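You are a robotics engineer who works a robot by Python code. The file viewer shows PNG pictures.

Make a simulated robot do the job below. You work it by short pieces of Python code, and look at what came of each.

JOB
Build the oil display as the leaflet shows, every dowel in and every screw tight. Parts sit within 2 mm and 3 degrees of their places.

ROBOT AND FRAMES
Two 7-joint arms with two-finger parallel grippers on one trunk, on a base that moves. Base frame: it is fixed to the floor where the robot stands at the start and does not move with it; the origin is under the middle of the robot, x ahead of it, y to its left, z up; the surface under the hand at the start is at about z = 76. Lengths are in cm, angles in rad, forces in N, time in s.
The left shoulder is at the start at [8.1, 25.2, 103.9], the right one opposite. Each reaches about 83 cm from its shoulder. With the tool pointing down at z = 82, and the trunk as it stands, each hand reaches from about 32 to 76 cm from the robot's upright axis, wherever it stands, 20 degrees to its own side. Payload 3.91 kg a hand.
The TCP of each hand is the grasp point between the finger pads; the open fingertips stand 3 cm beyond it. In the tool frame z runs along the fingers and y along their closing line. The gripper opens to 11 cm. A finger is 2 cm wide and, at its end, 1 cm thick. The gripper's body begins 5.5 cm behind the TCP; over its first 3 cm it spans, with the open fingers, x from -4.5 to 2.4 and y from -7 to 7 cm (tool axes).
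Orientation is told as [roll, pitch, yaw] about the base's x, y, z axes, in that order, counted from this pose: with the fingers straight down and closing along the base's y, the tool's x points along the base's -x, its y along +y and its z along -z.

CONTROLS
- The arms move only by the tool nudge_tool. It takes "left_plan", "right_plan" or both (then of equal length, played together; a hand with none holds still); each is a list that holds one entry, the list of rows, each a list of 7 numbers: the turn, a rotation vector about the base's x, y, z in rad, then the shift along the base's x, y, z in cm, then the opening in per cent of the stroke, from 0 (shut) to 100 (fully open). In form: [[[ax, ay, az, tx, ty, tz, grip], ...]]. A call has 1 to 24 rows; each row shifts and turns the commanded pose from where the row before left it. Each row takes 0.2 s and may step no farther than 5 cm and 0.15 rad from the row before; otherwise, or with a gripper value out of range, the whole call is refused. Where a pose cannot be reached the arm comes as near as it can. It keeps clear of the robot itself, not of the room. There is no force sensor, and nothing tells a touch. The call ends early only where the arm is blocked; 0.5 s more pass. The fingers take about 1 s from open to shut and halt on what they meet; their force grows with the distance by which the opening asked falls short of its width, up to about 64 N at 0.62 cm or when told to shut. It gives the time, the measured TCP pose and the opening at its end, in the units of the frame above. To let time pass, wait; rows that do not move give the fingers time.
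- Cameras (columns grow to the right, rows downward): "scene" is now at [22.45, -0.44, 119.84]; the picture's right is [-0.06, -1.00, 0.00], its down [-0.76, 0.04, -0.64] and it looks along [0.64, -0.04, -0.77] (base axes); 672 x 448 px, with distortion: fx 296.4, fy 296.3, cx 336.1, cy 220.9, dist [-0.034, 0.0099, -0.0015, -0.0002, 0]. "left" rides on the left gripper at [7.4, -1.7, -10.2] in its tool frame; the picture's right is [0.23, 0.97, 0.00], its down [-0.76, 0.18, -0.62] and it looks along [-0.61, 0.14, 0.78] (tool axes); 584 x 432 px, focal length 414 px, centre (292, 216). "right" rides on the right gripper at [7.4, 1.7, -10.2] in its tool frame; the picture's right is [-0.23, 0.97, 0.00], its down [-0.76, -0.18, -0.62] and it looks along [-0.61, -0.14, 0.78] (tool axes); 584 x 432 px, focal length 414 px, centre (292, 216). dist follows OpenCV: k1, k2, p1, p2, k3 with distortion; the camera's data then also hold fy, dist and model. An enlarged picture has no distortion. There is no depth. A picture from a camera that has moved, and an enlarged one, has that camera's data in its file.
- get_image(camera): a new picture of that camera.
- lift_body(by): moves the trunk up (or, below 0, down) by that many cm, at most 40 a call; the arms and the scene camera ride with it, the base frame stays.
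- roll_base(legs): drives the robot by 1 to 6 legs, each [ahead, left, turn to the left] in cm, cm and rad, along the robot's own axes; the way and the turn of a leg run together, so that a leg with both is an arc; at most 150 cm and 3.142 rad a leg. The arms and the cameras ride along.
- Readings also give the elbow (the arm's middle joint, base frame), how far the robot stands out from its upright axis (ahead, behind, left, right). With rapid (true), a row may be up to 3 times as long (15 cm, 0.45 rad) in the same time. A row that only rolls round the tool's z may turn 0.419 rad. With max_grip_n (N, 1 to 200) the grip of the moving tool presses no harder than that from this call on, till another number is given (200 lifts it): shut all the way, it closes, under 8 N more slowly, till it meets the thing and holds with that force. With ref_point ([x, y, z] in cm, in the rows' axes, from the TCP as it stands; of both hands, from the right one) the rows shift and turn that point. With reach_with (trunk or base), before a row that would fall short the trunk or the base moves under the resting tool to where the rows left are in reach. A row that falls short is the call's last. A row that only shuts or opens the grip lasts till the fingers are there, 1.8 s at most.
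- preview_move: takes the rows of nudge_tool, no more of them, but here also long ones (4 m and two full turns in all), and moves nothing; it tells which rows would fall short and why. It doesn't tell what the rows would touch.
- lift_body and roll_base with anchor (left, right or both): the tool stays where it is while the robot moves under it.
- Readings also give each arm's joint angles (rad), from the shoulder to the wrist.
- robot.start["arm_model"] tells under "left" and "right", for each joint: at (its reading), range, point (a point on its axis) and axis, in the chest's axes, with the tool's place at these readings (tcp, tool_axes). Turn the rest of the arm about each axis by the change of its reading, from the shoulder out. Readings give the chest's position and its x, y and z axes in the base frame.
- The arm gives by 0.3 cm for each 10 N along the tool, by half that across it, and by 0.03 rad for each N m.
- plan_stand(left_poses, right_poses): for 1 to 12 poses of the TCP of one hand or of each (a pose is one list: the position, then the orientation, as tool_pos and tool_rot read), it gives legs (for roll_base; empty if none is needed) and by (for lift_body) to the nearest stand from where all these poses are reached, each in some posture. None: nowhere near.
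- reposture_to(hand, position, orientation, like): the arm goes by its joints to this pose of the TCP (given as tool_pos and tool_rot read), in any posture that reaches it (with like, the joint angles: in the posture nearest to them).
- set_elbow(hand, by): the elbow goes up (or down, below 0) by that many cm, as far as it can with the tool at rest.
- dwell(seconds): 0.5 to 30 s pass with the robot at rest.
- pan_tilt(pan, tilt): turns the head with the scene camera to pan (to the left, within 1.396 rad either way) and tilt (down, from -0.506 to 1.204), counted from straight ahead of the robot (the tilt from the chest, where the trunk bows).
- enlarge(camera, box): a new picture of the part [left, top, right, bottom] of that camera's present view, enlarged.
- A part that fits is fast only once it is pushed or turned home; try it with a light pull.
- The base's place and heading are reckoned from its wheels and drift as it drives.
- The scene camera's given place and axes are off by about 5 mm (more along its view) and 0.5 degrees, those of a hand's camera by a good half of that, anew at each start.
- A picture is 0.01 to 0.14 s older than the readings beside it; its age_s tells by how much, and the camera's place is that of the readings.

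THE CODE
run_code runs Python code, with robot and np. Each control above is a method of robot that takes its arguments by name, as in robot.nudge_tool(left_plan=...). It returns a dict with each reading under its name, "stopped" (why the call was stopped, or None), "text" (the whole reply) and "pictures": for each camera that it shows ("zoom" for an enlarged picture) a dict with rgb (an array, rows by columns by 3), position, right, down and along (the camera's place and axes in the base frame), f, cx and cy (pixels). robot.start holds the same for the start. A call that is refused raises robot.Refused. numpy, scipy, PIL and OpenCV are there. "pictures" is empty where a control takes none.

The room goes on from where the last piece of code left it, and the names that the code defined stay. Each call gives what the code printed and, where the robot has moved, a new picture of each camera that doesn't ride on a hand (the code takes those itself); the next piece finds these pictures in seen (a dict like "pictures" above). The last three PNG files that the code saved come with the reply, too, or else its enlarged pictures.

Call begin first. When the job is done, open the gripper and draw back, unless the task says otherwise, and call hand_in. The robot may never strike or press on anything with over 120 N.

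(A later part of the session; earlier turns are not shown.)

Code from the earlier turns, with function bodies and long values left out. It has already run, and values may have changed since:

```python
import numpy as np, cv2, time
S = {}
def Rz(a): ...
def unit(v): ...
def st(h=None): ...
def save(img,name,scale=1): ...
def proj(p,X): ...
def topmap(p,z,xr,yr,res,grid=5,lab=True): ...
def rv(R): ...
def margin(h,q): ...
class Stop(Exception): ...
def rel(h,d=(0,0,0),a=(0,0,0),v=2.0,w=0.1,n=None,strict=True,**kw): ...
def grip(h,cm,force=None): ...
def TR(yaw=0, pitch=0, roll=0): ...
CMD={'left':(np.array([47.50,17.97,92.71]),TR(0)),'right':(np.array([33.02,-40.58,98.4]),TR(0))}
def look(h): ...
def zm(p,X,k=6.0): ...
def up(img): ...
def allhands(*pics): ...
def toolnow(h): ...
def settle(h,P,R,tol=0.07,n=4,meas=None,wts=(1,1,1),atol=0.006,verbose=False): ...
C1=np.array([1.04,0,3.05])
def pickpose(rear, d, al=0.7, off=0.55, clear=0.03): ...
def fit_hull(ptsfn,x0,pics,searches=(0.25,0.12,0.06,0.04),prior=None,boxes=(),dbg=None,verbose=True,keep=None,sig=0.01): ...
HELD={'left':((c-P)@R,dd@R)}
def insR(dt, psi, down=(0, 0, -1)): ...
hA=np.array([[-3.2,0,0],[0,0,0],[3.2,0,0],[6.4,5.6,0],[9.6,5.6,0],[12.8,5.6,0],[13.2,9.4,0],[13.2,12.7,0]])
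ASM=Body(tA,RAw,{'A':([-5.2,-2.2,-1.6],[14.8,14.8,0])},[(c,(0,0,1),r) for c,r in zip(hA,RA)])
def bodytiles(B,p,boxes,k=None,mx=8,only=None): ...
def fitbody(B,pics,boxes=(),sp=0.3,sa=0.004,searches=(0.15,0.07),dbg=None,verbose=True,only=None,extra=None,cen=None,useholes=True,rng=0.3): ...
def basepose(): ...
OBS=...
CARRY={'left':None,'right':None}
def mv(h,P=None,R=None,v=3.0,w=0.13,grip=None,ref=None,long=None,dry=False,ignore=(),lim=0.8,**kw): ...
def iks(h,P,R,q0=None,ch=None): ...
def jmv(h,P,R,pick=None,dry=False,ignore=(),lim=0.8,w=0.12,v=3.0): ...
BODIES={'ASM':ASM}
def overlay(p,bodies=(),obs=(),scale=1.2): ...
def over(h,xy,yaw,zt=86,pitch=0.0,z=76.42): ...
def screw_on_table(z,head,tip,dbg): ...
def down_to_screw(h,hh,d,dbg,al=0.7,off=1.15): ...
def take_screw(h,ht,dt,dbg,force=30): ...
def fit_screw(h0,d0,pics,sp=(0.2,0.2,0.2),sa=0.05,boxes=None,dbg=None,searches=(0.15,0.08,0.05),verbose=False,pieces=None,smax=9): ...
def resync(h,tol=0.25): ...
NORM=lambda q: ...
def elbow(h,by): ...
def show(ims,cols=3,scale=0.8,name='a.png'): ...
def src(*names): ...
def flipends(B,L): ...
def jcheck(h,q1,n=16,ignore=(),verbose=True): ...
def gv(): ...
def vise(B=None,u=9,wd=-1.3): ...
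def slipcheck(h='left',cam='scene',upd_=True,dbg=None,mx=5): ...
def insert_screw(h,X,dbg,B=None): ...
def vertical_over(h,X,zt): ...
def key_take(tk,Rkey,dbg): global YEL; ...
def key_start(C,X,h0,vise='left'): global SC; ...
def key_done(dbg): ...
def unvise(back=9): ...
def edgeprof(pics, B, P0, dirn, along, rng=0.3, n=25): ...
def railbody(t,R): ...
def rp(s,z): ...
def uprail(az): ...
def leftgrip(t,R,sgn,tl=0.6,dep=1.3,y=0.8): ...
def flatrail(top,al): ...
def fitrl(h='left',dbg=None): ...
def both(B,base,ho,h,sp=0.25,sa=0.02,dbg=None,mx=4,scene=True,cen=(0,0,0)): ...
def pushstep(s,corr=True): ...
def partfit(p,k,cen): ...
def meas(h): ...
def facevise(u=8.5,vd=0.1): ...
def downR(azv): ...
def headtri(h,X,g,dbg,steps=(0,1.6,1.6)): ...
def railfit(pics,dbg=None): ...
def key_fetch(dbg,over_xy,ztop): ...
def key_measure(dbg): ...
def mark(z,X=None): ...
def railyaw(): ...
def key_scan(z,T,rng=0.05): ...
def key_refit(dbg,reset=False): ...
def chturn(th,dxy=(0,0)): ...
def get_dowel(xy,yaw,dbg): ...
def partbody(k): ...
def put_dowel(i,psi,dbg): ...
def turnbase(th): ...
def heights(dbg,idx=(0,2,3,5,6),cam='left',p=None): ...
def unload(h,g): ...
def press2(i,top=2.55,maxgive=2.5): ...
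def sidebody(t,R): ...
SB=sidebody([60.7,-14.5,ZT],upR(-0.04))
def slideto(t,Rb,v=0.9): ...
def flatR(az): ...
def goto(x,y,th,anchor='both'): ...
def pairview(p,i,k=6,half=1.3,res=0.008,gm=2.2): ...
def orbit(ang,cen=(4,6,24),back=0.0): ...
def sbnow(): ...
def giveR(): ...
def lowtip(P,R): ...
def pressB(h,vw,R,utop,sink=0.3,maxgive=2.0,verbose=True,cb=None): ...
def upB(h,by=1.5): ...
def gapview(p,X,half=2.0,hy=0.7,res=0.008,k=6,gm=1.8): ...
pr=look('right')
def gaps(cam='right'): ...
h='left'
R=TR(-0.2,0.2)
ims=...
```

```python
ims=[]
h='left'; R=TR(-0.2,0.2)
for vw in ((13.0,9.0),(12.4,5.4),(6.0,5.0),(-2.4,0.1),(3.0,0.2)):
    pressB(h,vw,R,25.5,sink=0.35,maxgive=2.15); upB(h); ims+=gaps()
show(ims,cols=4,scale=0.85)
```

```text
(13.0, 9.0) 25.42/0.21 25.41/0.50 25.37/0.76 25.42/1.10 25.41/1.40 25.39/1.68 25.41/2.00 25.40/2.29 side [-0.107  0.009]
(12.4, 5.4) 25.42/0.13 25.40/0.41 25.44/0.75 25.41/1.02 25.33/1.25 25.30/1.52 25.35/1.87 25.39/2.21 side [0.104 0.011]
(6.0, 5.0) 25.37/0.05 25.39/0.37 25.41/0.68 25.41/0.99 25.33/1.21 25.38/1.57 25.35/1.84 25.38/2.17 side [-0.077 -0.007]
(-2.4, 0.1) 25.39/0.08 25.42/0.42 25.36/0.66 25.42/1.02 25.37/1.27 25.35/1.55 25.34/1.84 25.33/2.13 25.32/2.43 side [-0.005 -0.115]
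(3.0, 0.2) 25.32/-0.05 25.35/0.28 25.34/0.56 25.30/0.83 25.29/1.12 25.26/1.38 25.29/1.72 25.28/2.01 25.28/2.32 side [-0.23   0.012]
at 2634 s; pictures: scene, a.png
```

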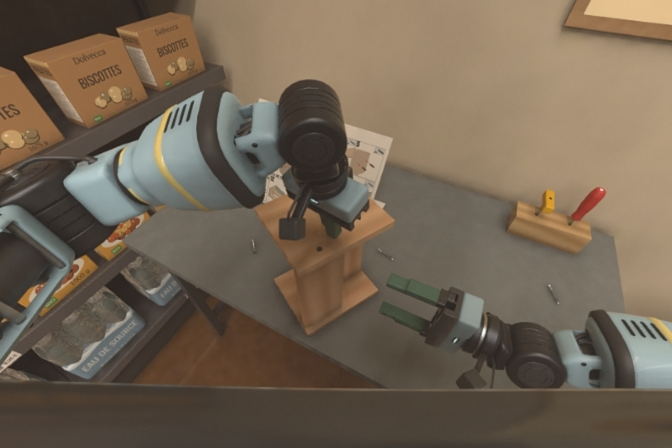

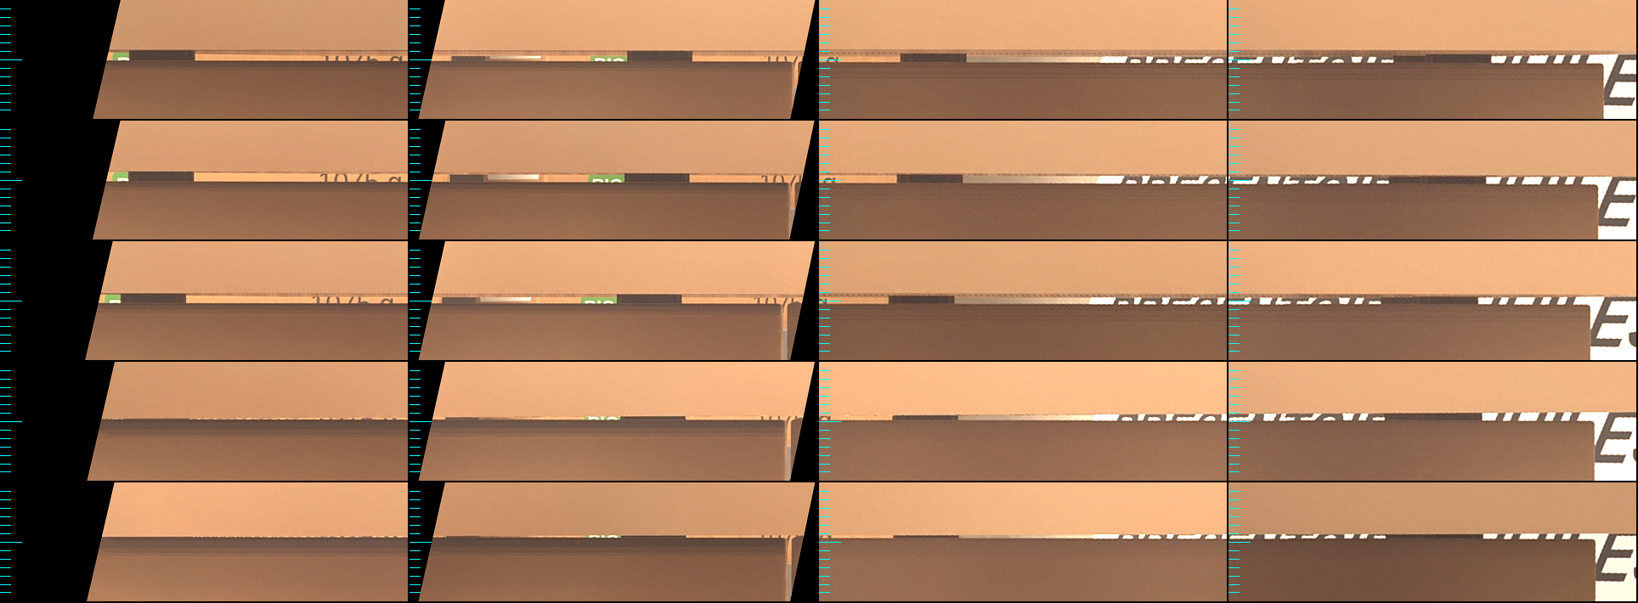

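```python
ims=[]
h='left'; R=TR(-0.2,0.2)
for vw in ((13.2,9.8),(12.8,5.0),(13.0,8.0)):
    pressB(h,vw,R,25.45,sink=0.35,maxgive=2.2); upB(h); ims+=gaps()
show(ims,cols=4,scale=0.85)
```

```text
(13.2, 9.8) 25.39/0.17 25.39/0.47 25.40/0.77 25.43/1.10 25.39/1.37 25.41/1.69 25.35/1.93 25.34/2.21 side [ 0.042 -0.115]
(12.8, 5.0) 25.42/-0.03 25.36/0.22 25.37/0.52 25.29/0.75 25.29/1.04 25.29/1.35 25.30/1.66 25.30/1.96 25.31/2.27 side [-0.044 -0.032]
(13.0, 8.0) 25.34/-0.06 25.33/0.24 25.41/0.61 25.37/0.88 25.34/1.15 25.34/1.45 25.31/1.72 25.32/2.03 25.35/2.37 side [-0.21  -0.089]
at 2663 s; pictures: scene, a.png
```

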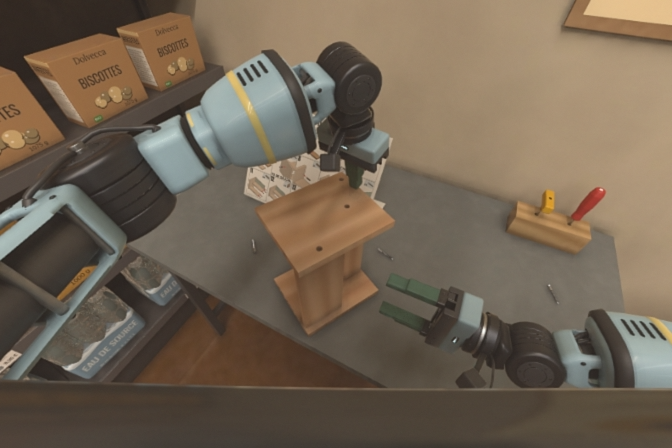

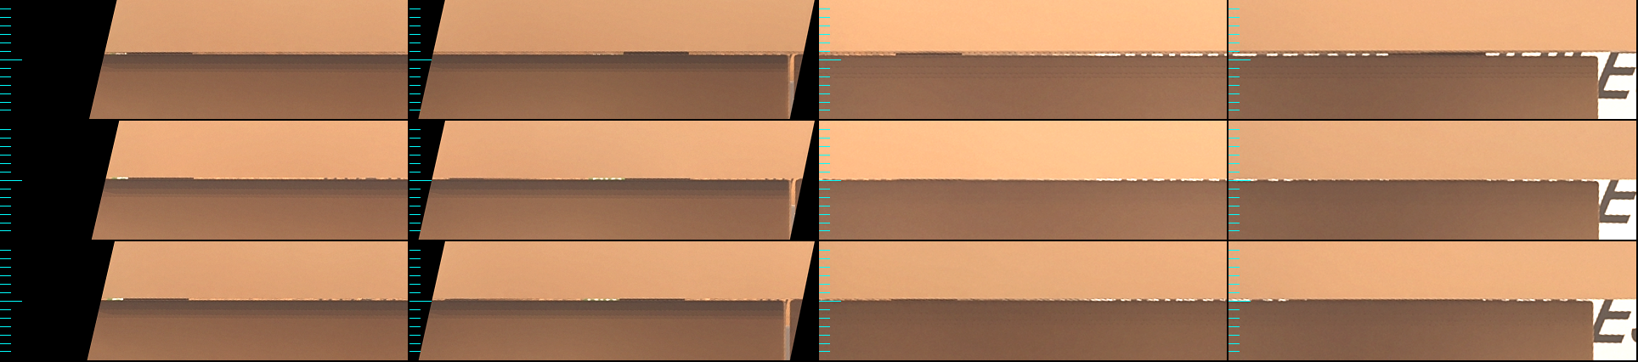

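```python
rel('left',(0,0,4)); resync('left')
ASM.parts['B']=(np.array([-5.2,-2.2,23.8]),np.array([14.8,14.8,25.4])); BODIES.pop('SB',None); ASM.extra=[]
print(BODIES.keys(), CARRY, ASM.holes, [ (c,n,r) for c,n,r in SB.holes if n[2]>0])
src('over','screw_on_table','down_to_screw','take_screw','insR','pickpose')
```

```text
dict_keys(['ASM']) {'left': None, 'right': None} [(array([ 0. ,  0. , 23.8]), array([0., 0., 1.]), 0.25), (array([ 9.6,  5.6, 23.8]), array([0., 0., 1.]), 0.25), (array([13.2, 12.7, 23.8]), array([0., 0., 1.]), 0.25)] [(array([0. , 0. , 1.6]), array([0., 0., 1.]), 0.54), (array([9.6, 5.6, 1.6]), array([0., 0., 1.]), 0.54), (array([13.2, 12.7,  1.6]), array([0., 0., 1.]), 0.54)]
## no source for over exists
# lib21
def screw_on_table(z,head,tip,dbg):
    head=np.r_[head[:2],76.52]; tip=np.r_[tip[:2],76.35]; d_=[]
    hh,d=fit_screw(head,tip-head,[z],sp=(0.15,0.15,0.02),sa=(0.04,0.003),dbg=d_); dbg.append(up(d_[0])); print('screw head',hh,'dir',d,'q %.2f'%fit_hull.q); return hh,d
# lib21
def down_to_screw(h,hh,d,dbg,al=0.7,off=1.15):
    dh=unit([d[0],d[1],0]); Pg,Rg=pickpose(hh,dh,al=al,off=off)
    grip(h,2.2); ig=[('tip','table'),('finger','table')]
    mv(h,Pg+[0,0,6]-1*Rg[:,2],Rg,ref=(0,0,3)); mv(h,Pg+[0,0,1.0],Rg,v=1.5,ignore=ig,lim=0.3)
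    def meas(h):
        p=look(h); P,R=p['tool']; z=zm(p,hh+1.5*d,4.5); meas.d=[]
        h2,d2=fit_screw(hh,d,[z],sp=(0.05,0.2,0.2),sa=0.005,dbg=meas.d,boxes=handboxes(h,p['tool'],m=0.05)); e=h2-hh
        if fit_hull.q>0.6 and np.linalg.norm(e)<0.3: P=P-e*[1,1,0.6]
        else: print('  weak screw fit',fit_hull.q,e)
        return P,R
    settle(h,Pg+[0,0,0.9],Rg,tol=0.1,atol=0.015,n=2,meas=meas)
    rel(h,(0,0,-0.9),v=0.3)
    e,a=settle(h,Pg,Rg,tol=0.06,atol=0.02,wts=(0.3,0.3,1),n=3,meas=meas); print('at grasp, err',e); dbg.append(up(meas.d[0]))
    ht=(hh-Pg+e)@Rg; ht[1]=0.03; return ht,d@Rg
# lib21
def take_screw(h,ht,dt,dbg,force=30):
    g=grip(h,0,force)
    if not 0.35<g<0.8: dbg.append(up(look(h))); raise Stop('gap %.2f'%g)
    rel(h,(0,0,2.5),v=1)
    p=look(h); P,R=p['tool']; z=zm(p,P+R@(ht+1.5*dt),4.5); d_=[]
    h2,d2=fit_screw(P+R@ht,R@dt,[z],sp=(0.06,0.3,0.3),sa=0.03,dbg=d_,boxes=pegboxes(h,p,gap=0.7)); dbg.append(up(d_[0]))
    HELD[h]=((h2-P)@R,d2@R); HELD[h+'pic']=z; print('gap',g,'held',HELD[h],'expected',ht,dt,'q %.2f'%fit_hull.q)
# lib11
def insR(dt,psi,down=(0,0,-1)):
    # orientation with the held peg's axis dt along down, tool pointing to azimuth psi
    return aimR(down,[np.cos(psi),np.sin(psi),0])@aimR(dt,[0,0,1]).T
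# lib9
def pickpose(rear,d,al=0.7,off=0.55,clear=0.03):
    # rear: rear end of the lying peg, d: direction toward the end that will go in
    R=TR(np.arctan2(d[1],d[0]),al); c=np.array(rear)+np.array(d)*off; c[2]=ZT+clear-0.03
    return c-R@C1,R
at 2664 s; pictures: scene
```

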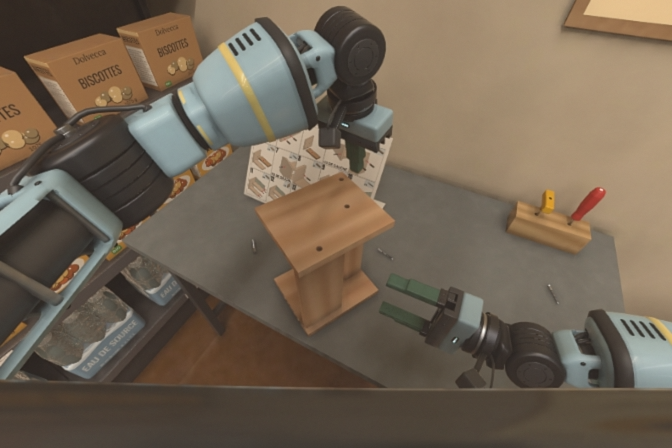

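```python
src('insert_screw','vertical_over','gauge','fingerstroke','sinkpos','headgauge','spin','tiperr','loc')
```

```text
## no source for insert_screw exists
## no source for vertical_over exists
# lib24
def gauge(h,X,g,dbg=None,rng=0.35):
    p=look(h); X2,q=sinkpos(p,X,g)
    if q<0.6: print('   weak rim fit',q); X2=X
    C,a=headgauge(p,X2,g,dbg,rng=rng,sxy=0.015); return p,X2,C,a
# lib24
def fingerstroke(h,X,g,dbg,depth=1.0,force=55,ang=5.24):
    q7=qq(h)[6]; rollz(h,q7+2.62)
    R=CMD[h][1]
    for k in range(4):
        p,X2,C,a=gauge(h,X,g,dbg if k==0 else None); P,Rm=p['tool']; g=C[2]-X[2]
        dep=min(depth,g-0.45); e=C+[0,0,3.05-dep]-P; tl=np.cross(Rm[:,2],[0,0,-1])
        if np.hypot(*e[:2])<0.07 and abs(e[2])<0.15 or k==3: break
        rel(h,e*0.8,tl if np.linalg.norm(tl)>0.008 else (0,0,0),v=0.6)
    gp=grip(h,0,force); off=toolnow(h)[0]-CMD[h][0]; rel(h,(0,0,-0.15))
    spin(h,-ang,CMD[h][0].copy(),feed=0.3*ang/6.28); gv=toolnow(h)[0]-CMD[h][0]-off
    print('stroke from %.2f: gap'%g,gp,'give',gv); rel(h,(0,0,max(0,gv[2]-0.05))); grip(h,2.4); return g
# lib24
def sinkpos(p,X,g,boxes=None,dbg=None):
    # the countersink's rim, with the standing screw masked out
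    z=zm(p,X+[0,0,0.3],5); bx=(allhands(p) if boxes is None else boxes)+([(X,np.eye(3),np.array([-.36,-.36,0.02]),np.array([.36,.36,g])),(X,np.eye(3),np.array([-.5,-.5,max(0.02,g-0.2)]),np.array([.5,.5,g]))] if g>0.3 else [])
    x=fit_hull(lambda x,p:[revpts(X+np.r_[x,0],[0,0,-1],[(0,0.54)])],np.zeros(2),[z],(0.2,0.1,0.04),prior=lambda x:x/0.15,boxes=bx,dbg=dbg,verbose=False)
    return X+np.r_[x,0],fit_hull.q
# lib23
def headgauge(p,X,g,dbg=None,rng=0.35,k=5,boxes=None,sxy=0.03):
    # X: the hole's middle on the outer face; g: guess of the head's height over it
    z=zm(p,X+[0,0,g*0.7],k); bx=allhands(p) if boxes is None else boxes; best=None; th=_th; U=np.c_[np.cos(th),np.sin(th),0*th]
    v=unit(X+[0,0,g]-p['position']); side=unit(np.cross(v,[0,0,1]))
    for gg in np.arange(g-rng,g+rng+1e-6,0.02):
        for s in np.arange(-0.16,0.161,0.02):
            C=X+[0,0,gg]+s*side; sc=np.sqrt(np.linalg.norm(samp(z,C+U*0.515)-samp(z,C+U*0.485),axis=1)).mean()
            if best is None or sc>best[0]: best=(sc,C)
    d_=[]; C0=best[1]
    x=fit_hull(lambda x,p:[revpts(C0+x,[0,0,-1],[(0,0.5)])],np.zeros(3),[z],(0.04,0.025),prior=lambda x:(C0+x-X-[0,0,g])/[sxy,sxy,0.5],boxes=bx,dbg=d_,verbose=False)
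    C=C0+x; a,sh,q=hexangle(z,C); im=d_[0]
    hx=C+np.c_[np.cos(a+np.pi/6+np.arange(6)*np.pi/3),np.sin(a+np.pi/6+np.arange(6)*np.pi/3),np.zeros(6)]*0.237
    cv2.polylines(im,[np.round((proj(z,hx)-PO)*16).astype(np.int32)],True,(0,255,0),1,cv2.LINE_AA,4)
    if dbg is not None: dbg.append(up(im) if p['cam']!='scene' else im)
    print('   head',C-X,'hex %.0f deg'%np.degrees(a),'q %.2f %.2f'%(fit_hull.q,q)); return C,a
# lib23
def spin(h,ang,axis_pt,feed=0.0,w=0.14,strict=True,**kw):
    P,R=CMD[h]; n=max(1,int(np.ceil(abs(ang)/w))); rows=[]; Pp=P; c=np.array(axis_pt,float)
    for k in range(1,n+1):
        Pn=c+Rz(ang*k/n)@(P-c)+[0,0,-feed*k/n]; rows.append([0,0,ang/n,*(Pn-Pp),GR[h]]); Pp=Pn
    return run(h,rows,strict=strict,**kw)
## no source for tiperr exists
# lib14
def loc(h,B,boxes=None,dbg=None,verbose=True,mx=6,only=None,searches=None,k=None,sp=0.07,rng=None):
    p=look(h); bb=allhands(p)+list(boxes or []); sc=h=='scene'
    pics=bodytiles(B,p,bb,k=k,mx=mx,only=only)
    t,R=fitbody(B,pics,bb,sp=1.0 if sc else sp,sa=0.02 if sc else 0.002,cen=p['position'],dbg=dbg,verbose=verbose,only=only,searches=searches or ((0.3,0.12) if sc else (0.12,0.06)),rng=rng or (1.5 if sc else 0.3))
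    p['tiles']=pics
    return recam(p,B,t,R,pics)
at 2664 s; pictures: none, as the robot has not moved
```

```python
ASM.holes=[(np.array([*hA[i][:2],25.4]),np.array([0,0,1.]),0.54) for i in (1,4,7)]
h='left'
mv(h,[48,35,108],TR(0.72,0.2)); grip(h,4)
over(h,(54,40),0.72,zt=86,pitch=0.3); st(h)
p=look(h); z=zm(p,np.array([54,40,76.4]),2.5)
save(topmap(z,76.4,(49,59),(35,45),0.0125,grid=1),'a.png'); save(p,'b.png')
```

```text
left [47.69, 34.93, 108.07] [-0.004, -0.198, 0.719] gap 3.97 q [1.511, 0.641, -1.18, 1.635, 1.204, -1.754, 1.192] elb [17.47, 44.5, 119.41]
at 2668 s; pictures: scene, a.png, b.png
```

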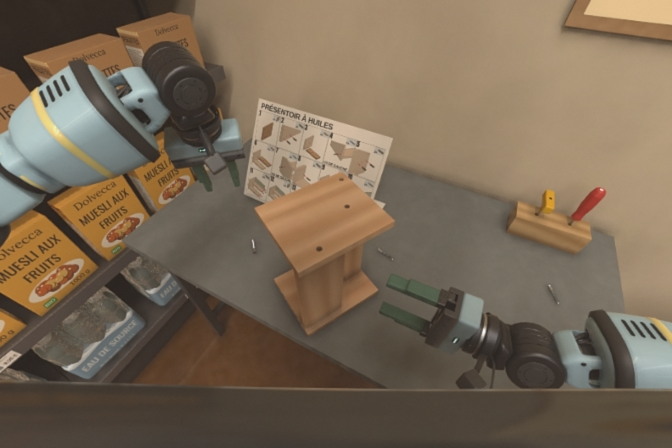

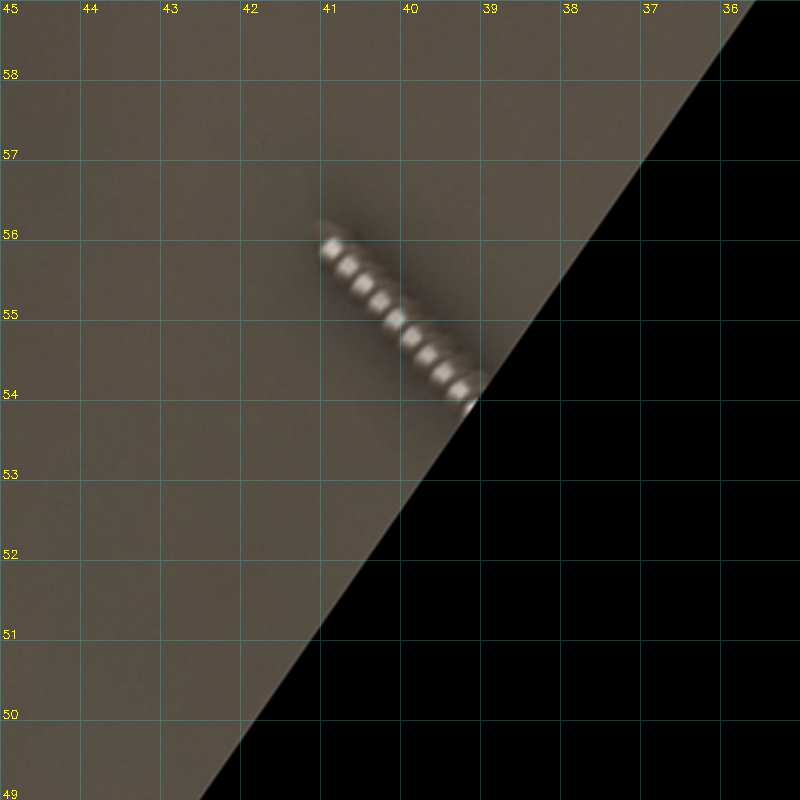

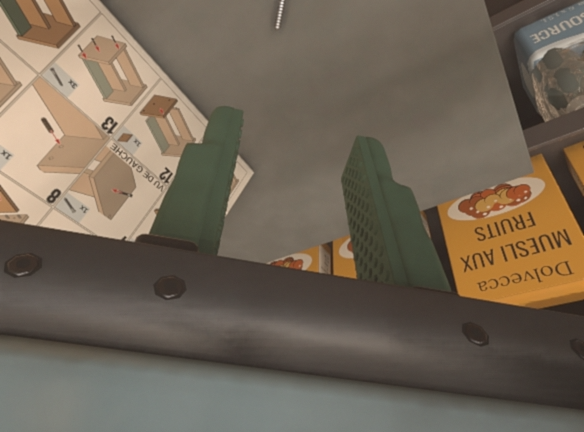

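```python
h='left'
P,R=over(h,(54.2,39.3),0.72,zt=86,pitch=0.3); print(P)
mv(h,P,R); st(h)
p=look(h); z=zm(p,np.array([54.2,39.3,76.4]),2.0)
save(topmap(z,76.4,(50,58),(35,43),0.0125,grid=1),'a.png')
```

```text
[50.646 35.716 86.   ]
Traceback (most recent call last):
  File "code301", line 3, in <module>
    mv(h,P,R); st(h)
    ~~^^^^^^^
Stop: too near: [(-1.6, 'wrist', 'ASM', 7)]
at 2668 s; pictures: scene
```

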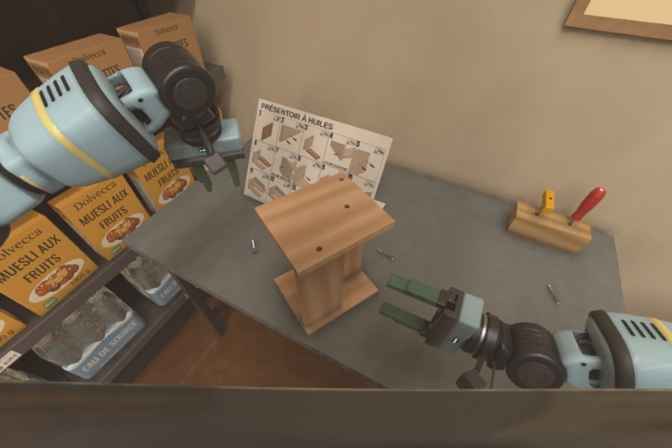

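```python
print(C1)
h='left'
P,R=over(h,(54.2,39.3),0.72,zt=87,pitch=0.0); print(P)
print(mv(h,P,R,dry=True))
mv(h,P,R); st(h)
p=look(h); z=zm(p,np.array([54.2,39.3,76.4]),2.0)
save(topmap(z,76.4,(50,58),(35,43),0.0125,grid=1),'a.png')
```

```text
[1.04 0.   3.05]
[52.959 37.753 87.   ]
clear [(-0.4, 'camera', 'ASM', 5), (4.2, 'body', 'ASM', 3), (4.6, 'forearm', 'ASM', 7), (5.3, 'finger', 'ASM', 1), (5.4, 'tip', 'ASM', 0)] q [ 1.31   0.351 -1.275  0.872  1.17  -1.41   0.791]
["too near: [(-0.4, 'camera', 'ASM', 5)]"]
False
Traceback (most recent call last):
  File "code302", line 5, in <module>
    mv(h,P,R); st(h)
    ~~^^^^^^^
Stop: too near: [(-0.4, 'camera', 'ASM', 5)]
at 2668 s; pictures: scene
```

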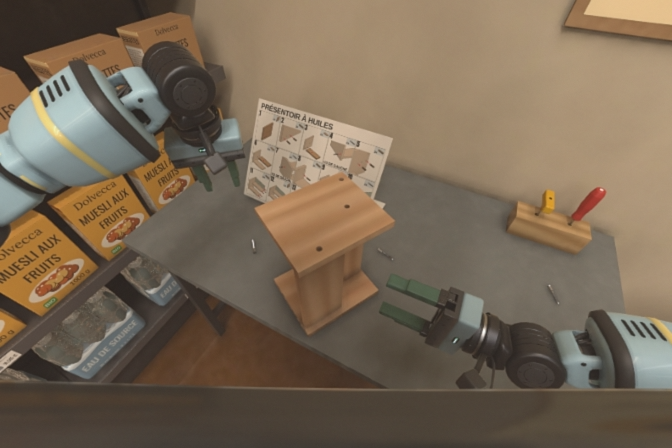

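```python
h='left'
P,R=over(h,(54.2,39.3),0.0,zt=87,pitch=0.1); print(P)
mv(h,[50,39,106],R)
if mv(h,P,R,dry=True):
    mv(h,P,R); st(h)
    p=look(h); z=zm(p,np.array([54.2,39.3,76.4]),2.0)
    save(topmap(z,76.4,(50,58),(35,43),0.0125,grid=1),'a.png')
```

```text
[51.061 38.929 87.   ]
clear [(4.1, 'body', 'ASM', 3), (5.5, 'wrist', 'ASM', 6), (7.3, 'finger', 'ASM', 2), (7.4, 'forearm', 'ASM', 6), (7.9, 'tip', 'table', 6)] q [ 1.278  0.503 -1.311  1.097  1.182 -1.309  0.153]
left [50.74, 39.03, 87.32] [-0.002, -0.098, 0.003] gap 3.97 q [1.278, 0.518, -1.299, 1.124, 1.18, -1.323, 0.161] elb [18.91, 40.87, 111.76]
at 2671 s; pictures: scene, a.png
```

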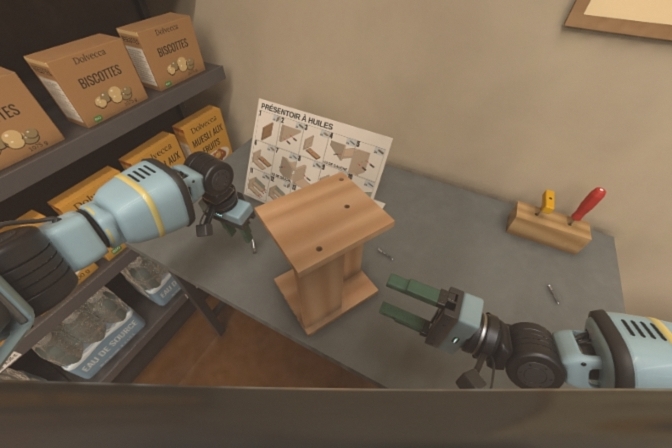

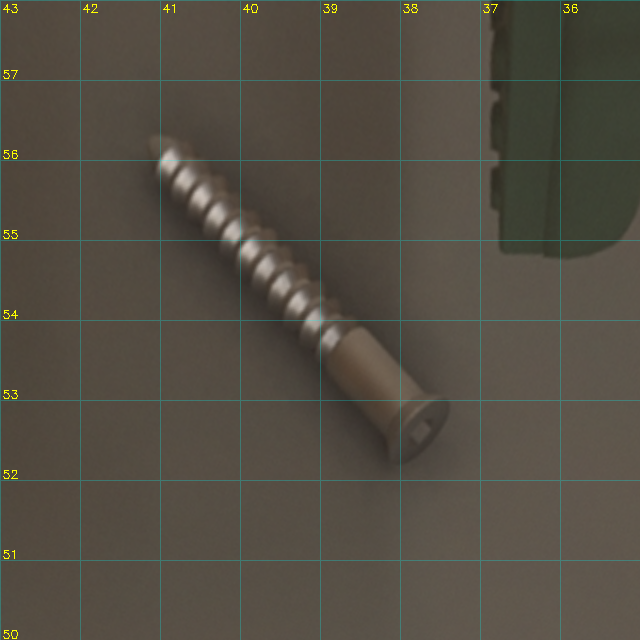

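```python
h='left'; dbg=[]
hh,d=screw_on_table(z,(52.6,37.73),(56.25,41.05),dbg)
dh=unit([d[0],d[1],0]); Pg,Rg=pickpose(hh,dh,al=0.12,off=1.3); print(Pg)
grip(h,2.2)
W1=(Pg+[0,0,4],TR(0.1,0.12)); print(mv(h,*W1,dry=True))
mv(h,*W1)
print(mv(h,Pg+[0,0,3],Rg,dry=True)); print(mv(h,Pg,Rg,dry=True,ignore=[('tip','table'),('finger','table')]))
show(dbg,1,1)
```

```text
screw head [52.537 37.746 76.518] dir [ 0.751  0.66  -0.035] q 0.74
[54.015 39.045 79.173]
clear [(4.1, 'tip', 'table', 1), (4.6, 'forearm', 'ASM', 1), (5.3, 'wrist', 'ASM', 0), (6.4, 'finger', 'table', 1), (7.4, 'body', 'ASM', 0)] q [ 1.261  0.347 -1.298  0.805  1.157 -1.207  0.128]
True
clear [(3.1, 'tip', 'table', 4), (3.2, 'forearm', 'ASM', 4), (4.7, 'wrist', 'ASM', 4), (5.4, 'finger', 'table', 4), (6.7, 'camera', 'ASM', 4)] q [ 1.242  0.3   -1.27   0.759  1.051 -1.23   0.766]
True
clear [(2.6, 'forearm', 'ASM', 4), (5.1, 'wrist', 'ASM', 3), (8.3, 'body', 'table', 4), (8.6, 'camera', 'ASM', 1), (10.1, 'body', 'ASM', 0)] q [ 1.22   0.229 -1.272  0.603  1.057 -1.151  0.697]
True
at 2672 s; pictures: scene, a.png
```

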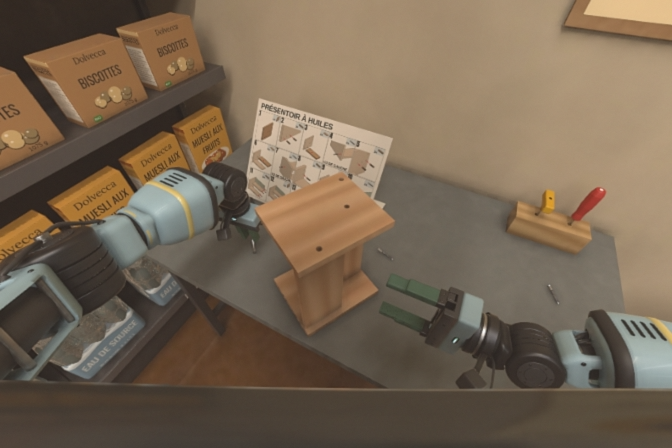

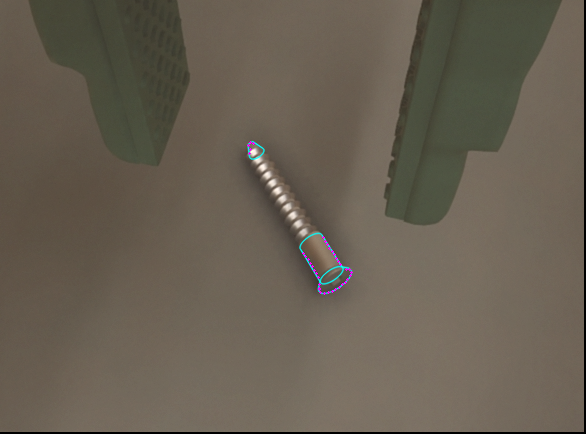

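```python
def reyaw(h,hh,d,head2,az2,dbg,al=0.12,off=1.3,zl=1.5,long=None):
    ht,dt=down_to_screw(h,hh,d,dbg,al=al,off=off)
    Pg,Rg=CMD[h][0].copy(),CMD[h][1].copy(); Pm=toolnow(h)[0]
    g=grip(h,0,25); print('gap',g)
    if not 0.35<g<0.8: dbg.append(up(look(h))); raise Stop('gap %.2f'%g)
    rel(h,(0,0,zl),v=0.8); dbg.append(up(look(h)))
    Q=Rz(az2-np.arctan2(d[1],d[0])); h2=np.r_[head2,hh[2]]; P2=h2+Q@(Pg-hh); R2=Q@Rg; ig=[('tip','table'),('finger','table')]
    mv(h,P2+[0,0,zl],R2,v=2,w=0.12,ignore=ig,long=long)
    Pt=h2+Q@(Pm-hh); settle(h,Pt+[0,0,0.6],R2,tol=0.1,atol=0.015,n=2)
    rel(h,(0,0,-0.55),v=0.3); dz=toolnow(h)[0][2]-Pt[2]; print('above',dz)
    if dz>0.06: rel(h,(0,0,-dz))
    grip(h,1.0); grip(h,2.2); dbg.append(up(look(h))); rel(h,(0,0,5),v=1.5); resync(h)
    return h2,Q@d
dbg=[]
h2,d2=reyaw('left',hh,d,(52.5,41.5),-0.05,dbg)
p=look('left'); z=zm(p,h2+2.5*d2,2.5); hh,d=screw_on_table(z,h2,h2+5*d2,dbg)
show(dbg,2,0.9)
```

```text
at grasp, err [ 0.012 -0.062 -0.053]
gap 0.57
above 0.03647272526607992
screw head [52.49  41.517 76.52 ] dir [ 0.998 -0.05  -0.034] q 0.61
at 2686 s; pictures: scene, a.png
```

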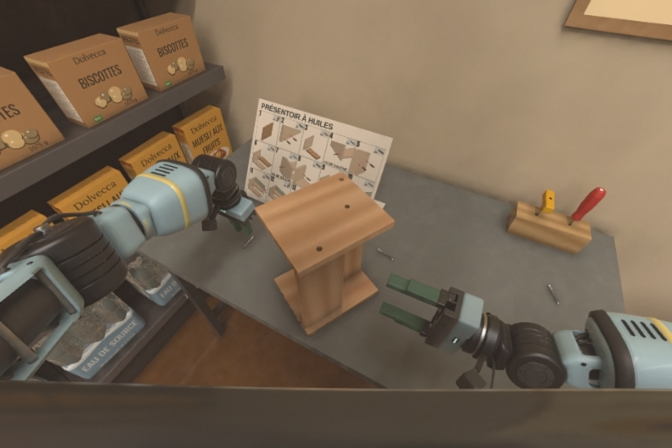

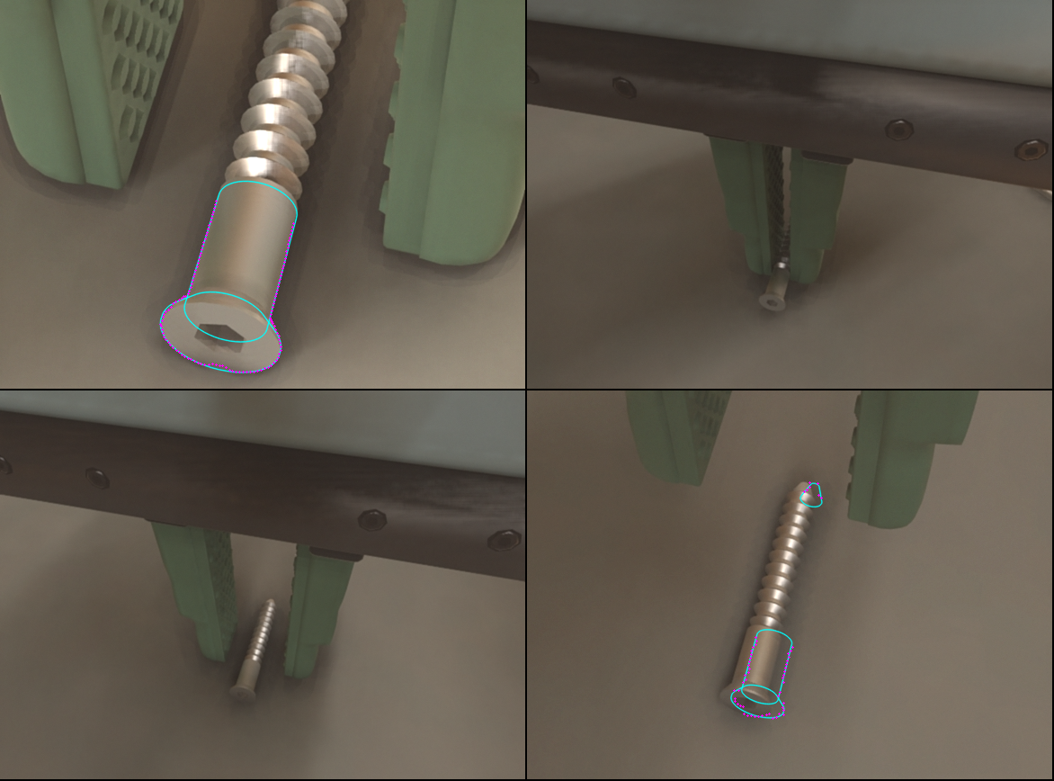

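```python
def screw_find(z,head,d,dbg,offs=(0,0.15,-0.15,0.3,-0.3)):
    d=unit([d[0],d[1],0]); n=np.array([-d[1],d[0],0]); best=None
    for o in offs:
        h0=np.r_[head[:2],76.52]+o*n; d_=[]
        hh,dd=fit_screw(h0,d*5+[0,0,-0.17],[z],sp=(0.15,0.15,0.02),sa=(0.04,0.003),dbg=d_); q=fit_hull.q
        if best is None or q>best[0]: best=(q,hh,dd,d_[0])
        if q>0.85: break
    dbg.append(up(best[3])); print('screw',best[1],best[2],'q %.2f'%best[0]); return best[1],best[2]
dbg=[]; hh,d=screw_find(z,hh,d,dbg); show(dbg,1,1)
print(HELD.get('right'))
dt0=unit(np.array([-np.cos(0.7),0,np.sin(0.7)]))
XS={i:ASM.W([*hA[i][:2],25.4]) for i in (1,4,7)}
def fmt(s,h): return [(q.round(1).tolist(),round(float(margin(h,q).min()),2)) for q in s if NORM(q)][:2]
for i in (4,7):
    for psi in (-0.3,0.1):
        R=insR(dt0,psi); P=XS[i]+[0,0,4.5]-R[:,2]*2.6; print('L',i,psi,fmt(iks('left',P,R),'left'))
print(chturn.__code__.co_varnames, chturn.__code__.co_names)
```

```text
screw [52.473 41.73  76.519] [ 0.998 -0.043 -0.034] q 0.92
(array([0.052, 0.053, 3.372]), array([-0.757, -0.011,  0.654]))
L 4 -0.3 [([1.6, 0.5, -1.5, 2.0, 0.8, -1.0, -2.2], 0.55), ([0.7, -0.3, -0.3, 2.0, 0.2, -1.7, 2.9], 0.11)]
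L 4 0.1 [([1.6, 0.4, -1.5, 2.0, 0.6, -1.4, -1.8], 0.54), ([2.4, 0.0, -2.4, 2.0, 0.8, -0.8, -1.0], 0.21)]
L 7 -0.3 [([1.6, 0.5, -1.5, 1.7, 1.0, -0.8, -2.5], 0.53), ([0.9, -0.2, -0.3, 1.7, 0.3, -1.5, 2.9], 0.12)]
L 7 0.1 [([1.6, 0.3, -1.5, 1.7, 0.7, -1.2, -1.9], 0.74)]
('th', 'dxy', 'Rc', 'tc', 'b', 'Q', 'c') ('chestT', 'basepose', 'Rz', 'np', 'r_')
at 2686 s; pictures: a.png
```

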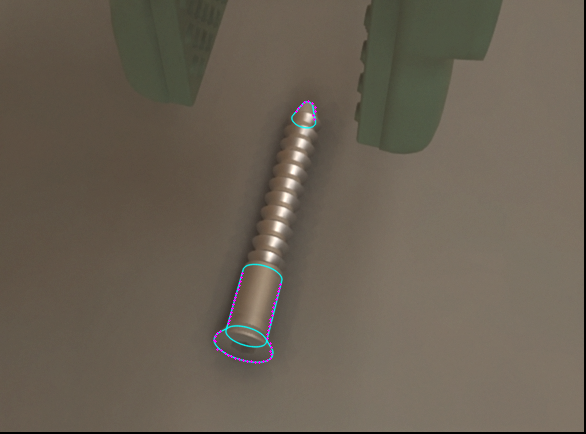

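```python
for psi in (-0.9,-0.5,-0.1):
    R=insR(dt0,psi); P=XS[1]+[0,0,4.5]-R[:,2]*2.6; print('L',1,psi,fmt(iks('left',P,R),'left'))
b=basepose(); ch=chturn(1.0,(12.5-b[0],-16.7-b[1]))
for i in (1,4,7):
    for psi in (1.0,1.35,1.7):
        R=insR(dt0,psi); P=XS[i]+[0,0,4.5]-R[:,2]*2.6; print('R',i,psi,fmt(iks('right',P,R,ch=ch),'right'))
    for zt in (5,14): print('R vert',i,zt,fmt(iks('right',XS[i]+[0,0,zt],TR(1.3,0),ch=ch),'right'))
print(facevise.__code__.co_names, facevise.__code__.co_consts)
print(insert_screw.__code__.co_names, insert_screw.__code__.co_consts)
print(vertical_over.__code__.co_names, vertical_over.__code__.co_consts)
```

```text
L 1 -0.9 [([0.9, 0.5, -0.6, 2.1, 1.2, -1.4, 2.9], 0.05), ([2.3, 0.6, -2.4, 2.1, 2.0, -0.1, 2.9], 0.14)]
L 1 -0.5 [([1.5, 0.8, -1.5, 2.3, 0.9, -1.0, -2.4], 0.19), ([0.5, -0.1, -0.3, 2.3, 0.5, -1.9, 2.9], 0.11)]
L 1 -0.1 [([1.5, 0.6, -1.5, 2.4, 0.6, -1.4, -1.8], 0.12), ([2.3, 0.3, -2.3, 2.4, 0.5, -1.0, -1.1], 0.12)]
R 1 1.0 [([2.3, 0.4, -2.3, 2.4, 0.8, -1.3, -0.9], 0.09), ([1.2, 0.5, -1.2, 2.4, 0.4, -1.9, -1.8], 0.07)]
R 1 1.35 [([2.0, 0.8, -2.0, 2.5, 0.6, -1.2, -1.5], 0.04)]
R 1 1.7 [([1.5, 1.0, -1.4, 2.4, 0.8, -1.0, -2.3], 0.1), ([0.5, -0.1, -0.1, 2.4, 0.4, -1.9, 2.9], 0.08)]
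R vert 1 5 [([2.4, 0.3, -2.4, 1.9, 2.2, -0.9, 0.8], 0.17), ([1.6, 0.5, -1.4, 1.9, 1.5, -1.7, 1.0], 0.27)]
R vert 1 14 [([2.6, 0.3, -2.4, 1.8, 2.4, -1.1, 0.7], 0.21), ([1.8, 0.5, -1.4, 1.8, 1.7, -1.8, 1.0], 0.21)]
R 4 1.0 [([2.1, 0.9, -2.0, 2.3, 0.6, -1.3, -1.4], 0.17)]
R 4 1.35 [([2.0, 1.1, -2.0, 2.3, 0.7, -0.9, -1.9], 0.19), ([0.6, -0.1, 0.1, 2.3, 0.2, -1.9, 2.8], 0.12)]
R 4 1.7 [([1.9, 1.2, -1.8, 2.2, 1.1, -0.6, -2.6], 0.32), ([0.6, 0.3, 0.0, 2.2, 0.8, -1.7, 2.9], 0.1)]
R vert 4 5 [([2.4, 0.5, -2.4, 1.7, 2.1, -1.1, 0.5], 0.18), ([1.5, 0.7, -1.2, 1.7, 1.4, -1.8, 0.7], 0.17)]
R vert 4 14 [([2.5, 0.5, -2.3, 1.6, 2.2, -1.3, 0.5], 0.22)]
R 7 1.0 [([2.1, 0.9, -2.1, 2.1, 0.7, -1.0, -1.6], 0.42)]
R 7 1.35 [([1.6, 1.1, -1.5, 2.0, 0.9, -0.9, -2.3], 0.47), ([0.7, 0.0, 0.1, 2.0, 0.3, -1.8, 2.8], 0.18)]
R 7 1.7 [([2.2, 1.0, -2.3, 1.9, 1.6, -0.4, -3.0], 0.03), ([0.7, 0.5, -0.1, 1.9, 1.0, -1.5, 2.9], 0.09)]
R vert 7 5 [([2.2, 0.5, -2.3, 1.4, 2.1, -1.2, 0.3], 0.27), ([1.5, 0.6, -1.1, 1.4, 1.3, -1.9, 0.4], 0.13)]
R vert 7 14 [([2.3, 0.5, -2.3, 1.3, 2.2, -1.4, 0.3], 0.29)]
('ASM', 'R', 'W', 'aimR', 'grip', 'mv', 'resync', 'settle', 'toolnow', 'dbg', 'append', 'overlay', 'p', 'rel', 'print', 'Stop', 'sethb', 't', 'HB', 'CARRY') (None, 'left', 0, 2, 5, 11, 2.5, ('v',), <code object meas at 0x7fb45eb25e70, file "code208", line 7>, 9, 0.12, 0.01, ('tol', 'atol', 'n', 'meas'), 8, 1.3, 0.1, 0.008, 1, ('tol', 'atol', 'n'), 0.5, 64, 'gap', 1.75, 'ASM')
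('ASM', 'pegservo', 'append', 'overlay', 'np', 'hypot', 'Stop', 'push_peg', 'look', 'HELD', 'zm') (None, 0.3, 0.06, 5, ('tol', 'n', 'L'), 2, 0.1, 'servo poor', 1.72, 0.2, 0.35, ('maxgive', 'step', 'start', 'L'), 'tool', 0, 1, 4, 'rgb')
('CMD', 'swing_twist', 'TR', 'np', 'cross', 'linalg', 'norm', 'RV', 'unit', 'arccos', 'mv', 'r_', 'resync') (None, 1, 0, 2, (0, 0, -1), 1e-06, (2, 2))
at 2686 s; pictures: none, as the robot has not moved
```

```python
h='left'; dbg=[]
ht,dt=down_to_screw(h,hh,d,dbg)
take_screw(h,ht,dt,dbg)
show(dbg,2,0.9); st(h)
```

```text
at grasp, err [-0.026  0.084 -0.043]
gap 0.5 held (array([1.63 , 0.019, 2.016]), array([-0.762, -0.02 ,  0.647])) expected [1.649 0.03  1.941] [-0.742  0.     0.67 ] q 0.98
left [52.39, 41.71, 81.53] [0.007, -0.7, -0.05] gap 0.5 q [0.997, 0.665, -1.203, 1.222, 0.988, -0.565, 0.11] elb [11.34, 42.41, 106.84]
at 2693 s; pictures: scene, a.png
```

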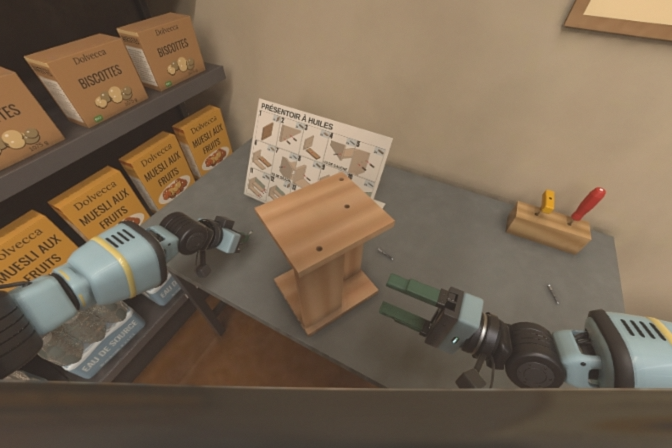

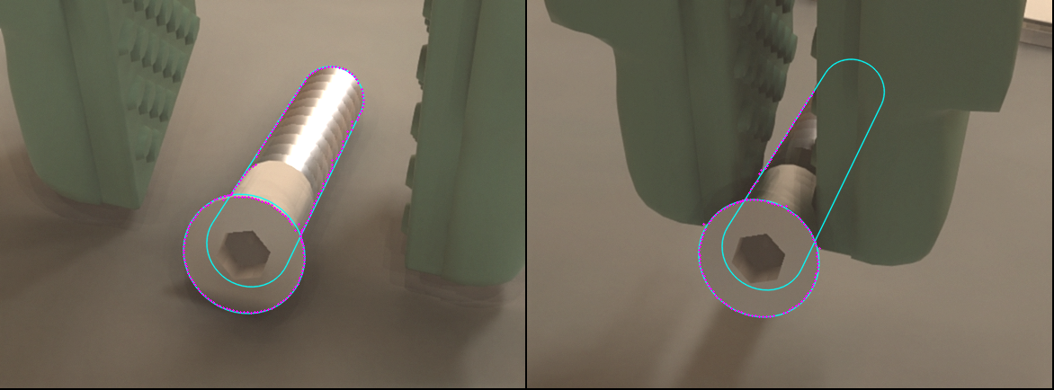

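```python
h='left'
mv(h,[48,42,100],TR(-0.1,0.6)); mv(h,[48,36,116],TR(-0.3,0.4))
ht,dt=HELD[h]; R=insR(dt,-0.5); X=XS[1]; P=X+[0,0,5+3.5]-R@ht; print(P)
print(jmv(h,P,R,dry=True,pick=lambda q:NORM(q) and q[6]<-1 and q[0]>1))
```

```text
[ 42.015  13.848 111.582]
clear [(6.0, 'tip', 'ASM', 29), (7.7, 'finger', 'ASM', 29), (10.2, 'body', 'ASM', 29), (12.6, 'tip', 'otherarm', 29), (13.6, 'finger', 'otherarm', 29)] q [ 1.588  0.797 -1.441  2.352  0.938 -0.978 -2.339]
ok [ 1.456  0.778 -1.299  2.352  0.941 -1.06  -2.409] 30 True
True
at 2697 s; pictures: scene
```

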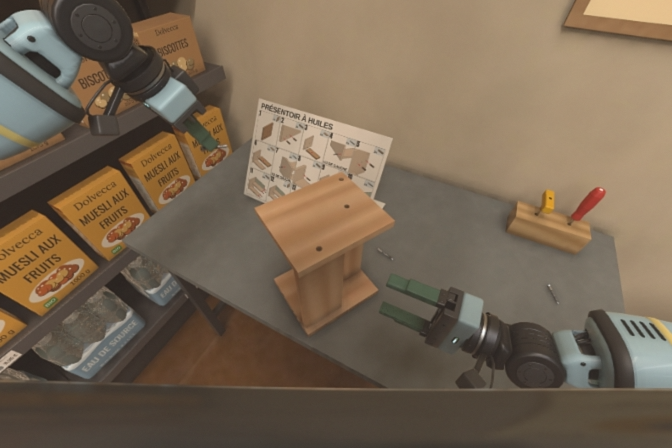

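```python
h='left'
jmv(h,P,R,pick=lambda q:NORM(q) and q[6]<-1 and q[0]>1); resync(h)
dbg=[]
p=look(h); im0=overlay(p,[ASM])
t0,R0_=ASM.t.copy(),ASM.R.copy()
bb=allhands(p); pics=bodytiles(ASM,p,bb,mx=6)
t,Rn=fitbody(ASM,pics,bb,sp=(0.3,0.3,0.05),sa=(0.002,0.002,0.01),cen=XS[1],dbg=dbg,rng=0.5)
show([im0]+dbg,3,0.8)
```

```text
jmv left [ 1.46  0.78 -1.3   2.35  0.94 -1.06 -2.41] -> [ 1.59  0.8  -1.44  2.36  0.94 -0.98 -2.34]
  resync left [-0.065  0.118  0.226] [ 0.001 -0.002  0.   ]
fitbody segs 1 holes 0 med 0.0006 inl 1.00 x [ 0.     0.     0.006 -0.048 -0.078  0.001] sd [0.256 0.157 0.05 ]
at 2704 s; pictures: scene, a.png
```

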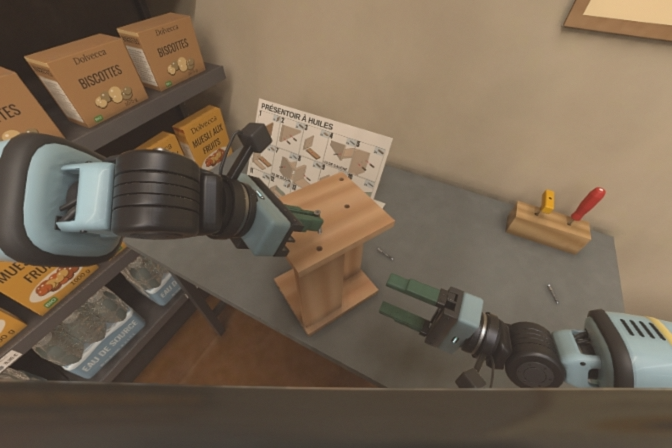

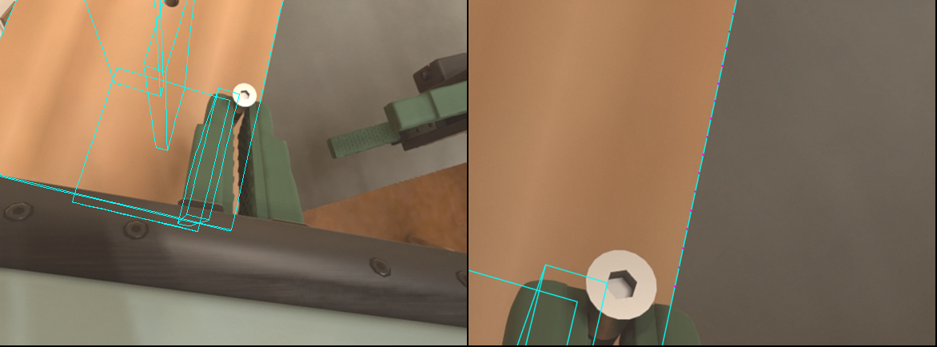

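```python
h='left'
rel(h,ASM.R@np.array([-3.5,0,-1.8])); resync(h)
def fitasm(h,cen,dbg=None,rng=0.5,mx=6,sz=0.05,apply=True):
    p=look(h); bb=allhands(p); pics=bodytiles(ASM,p,bb,mx=mx)
    t,Rn=fitbody(ASM,pics,bb,sp=(0.3,0.3,sz),sa=(0.001,0.001,0.01),cen=cen,dbg=dbg,rng=rng)
    if apply and fitbody.q>0.7: ASM.t,ASM.R=t,Rn
    for i in (1,4,7): XS[i]=ASM.W([*hA[i][:2],25.4])
    return p
dbg=[]; p=fitasm(h,XS[1],dbg)
show([overlay(p,[ASM])]+dbg,3,0.8); print(XS)
```

```text
resync left [ 0.033 -0.125 -0.26 ] [-0.002  0.     0.001]
fitbody segs 7 holes 0 med 0.0012 inl 1.00 x [ 0.001 -0.001  0.006 -0.167 -0.063  0.051] sd [0.005 0.012 0.037]
{1: array([ 44.133,  12.562, 103.071]), 4: array([ 55.244,  12.315, 103.079]), 7: array([ 62.026,  16.483, 103.088])}
at 2705 s; pictures: scene, a.png
```

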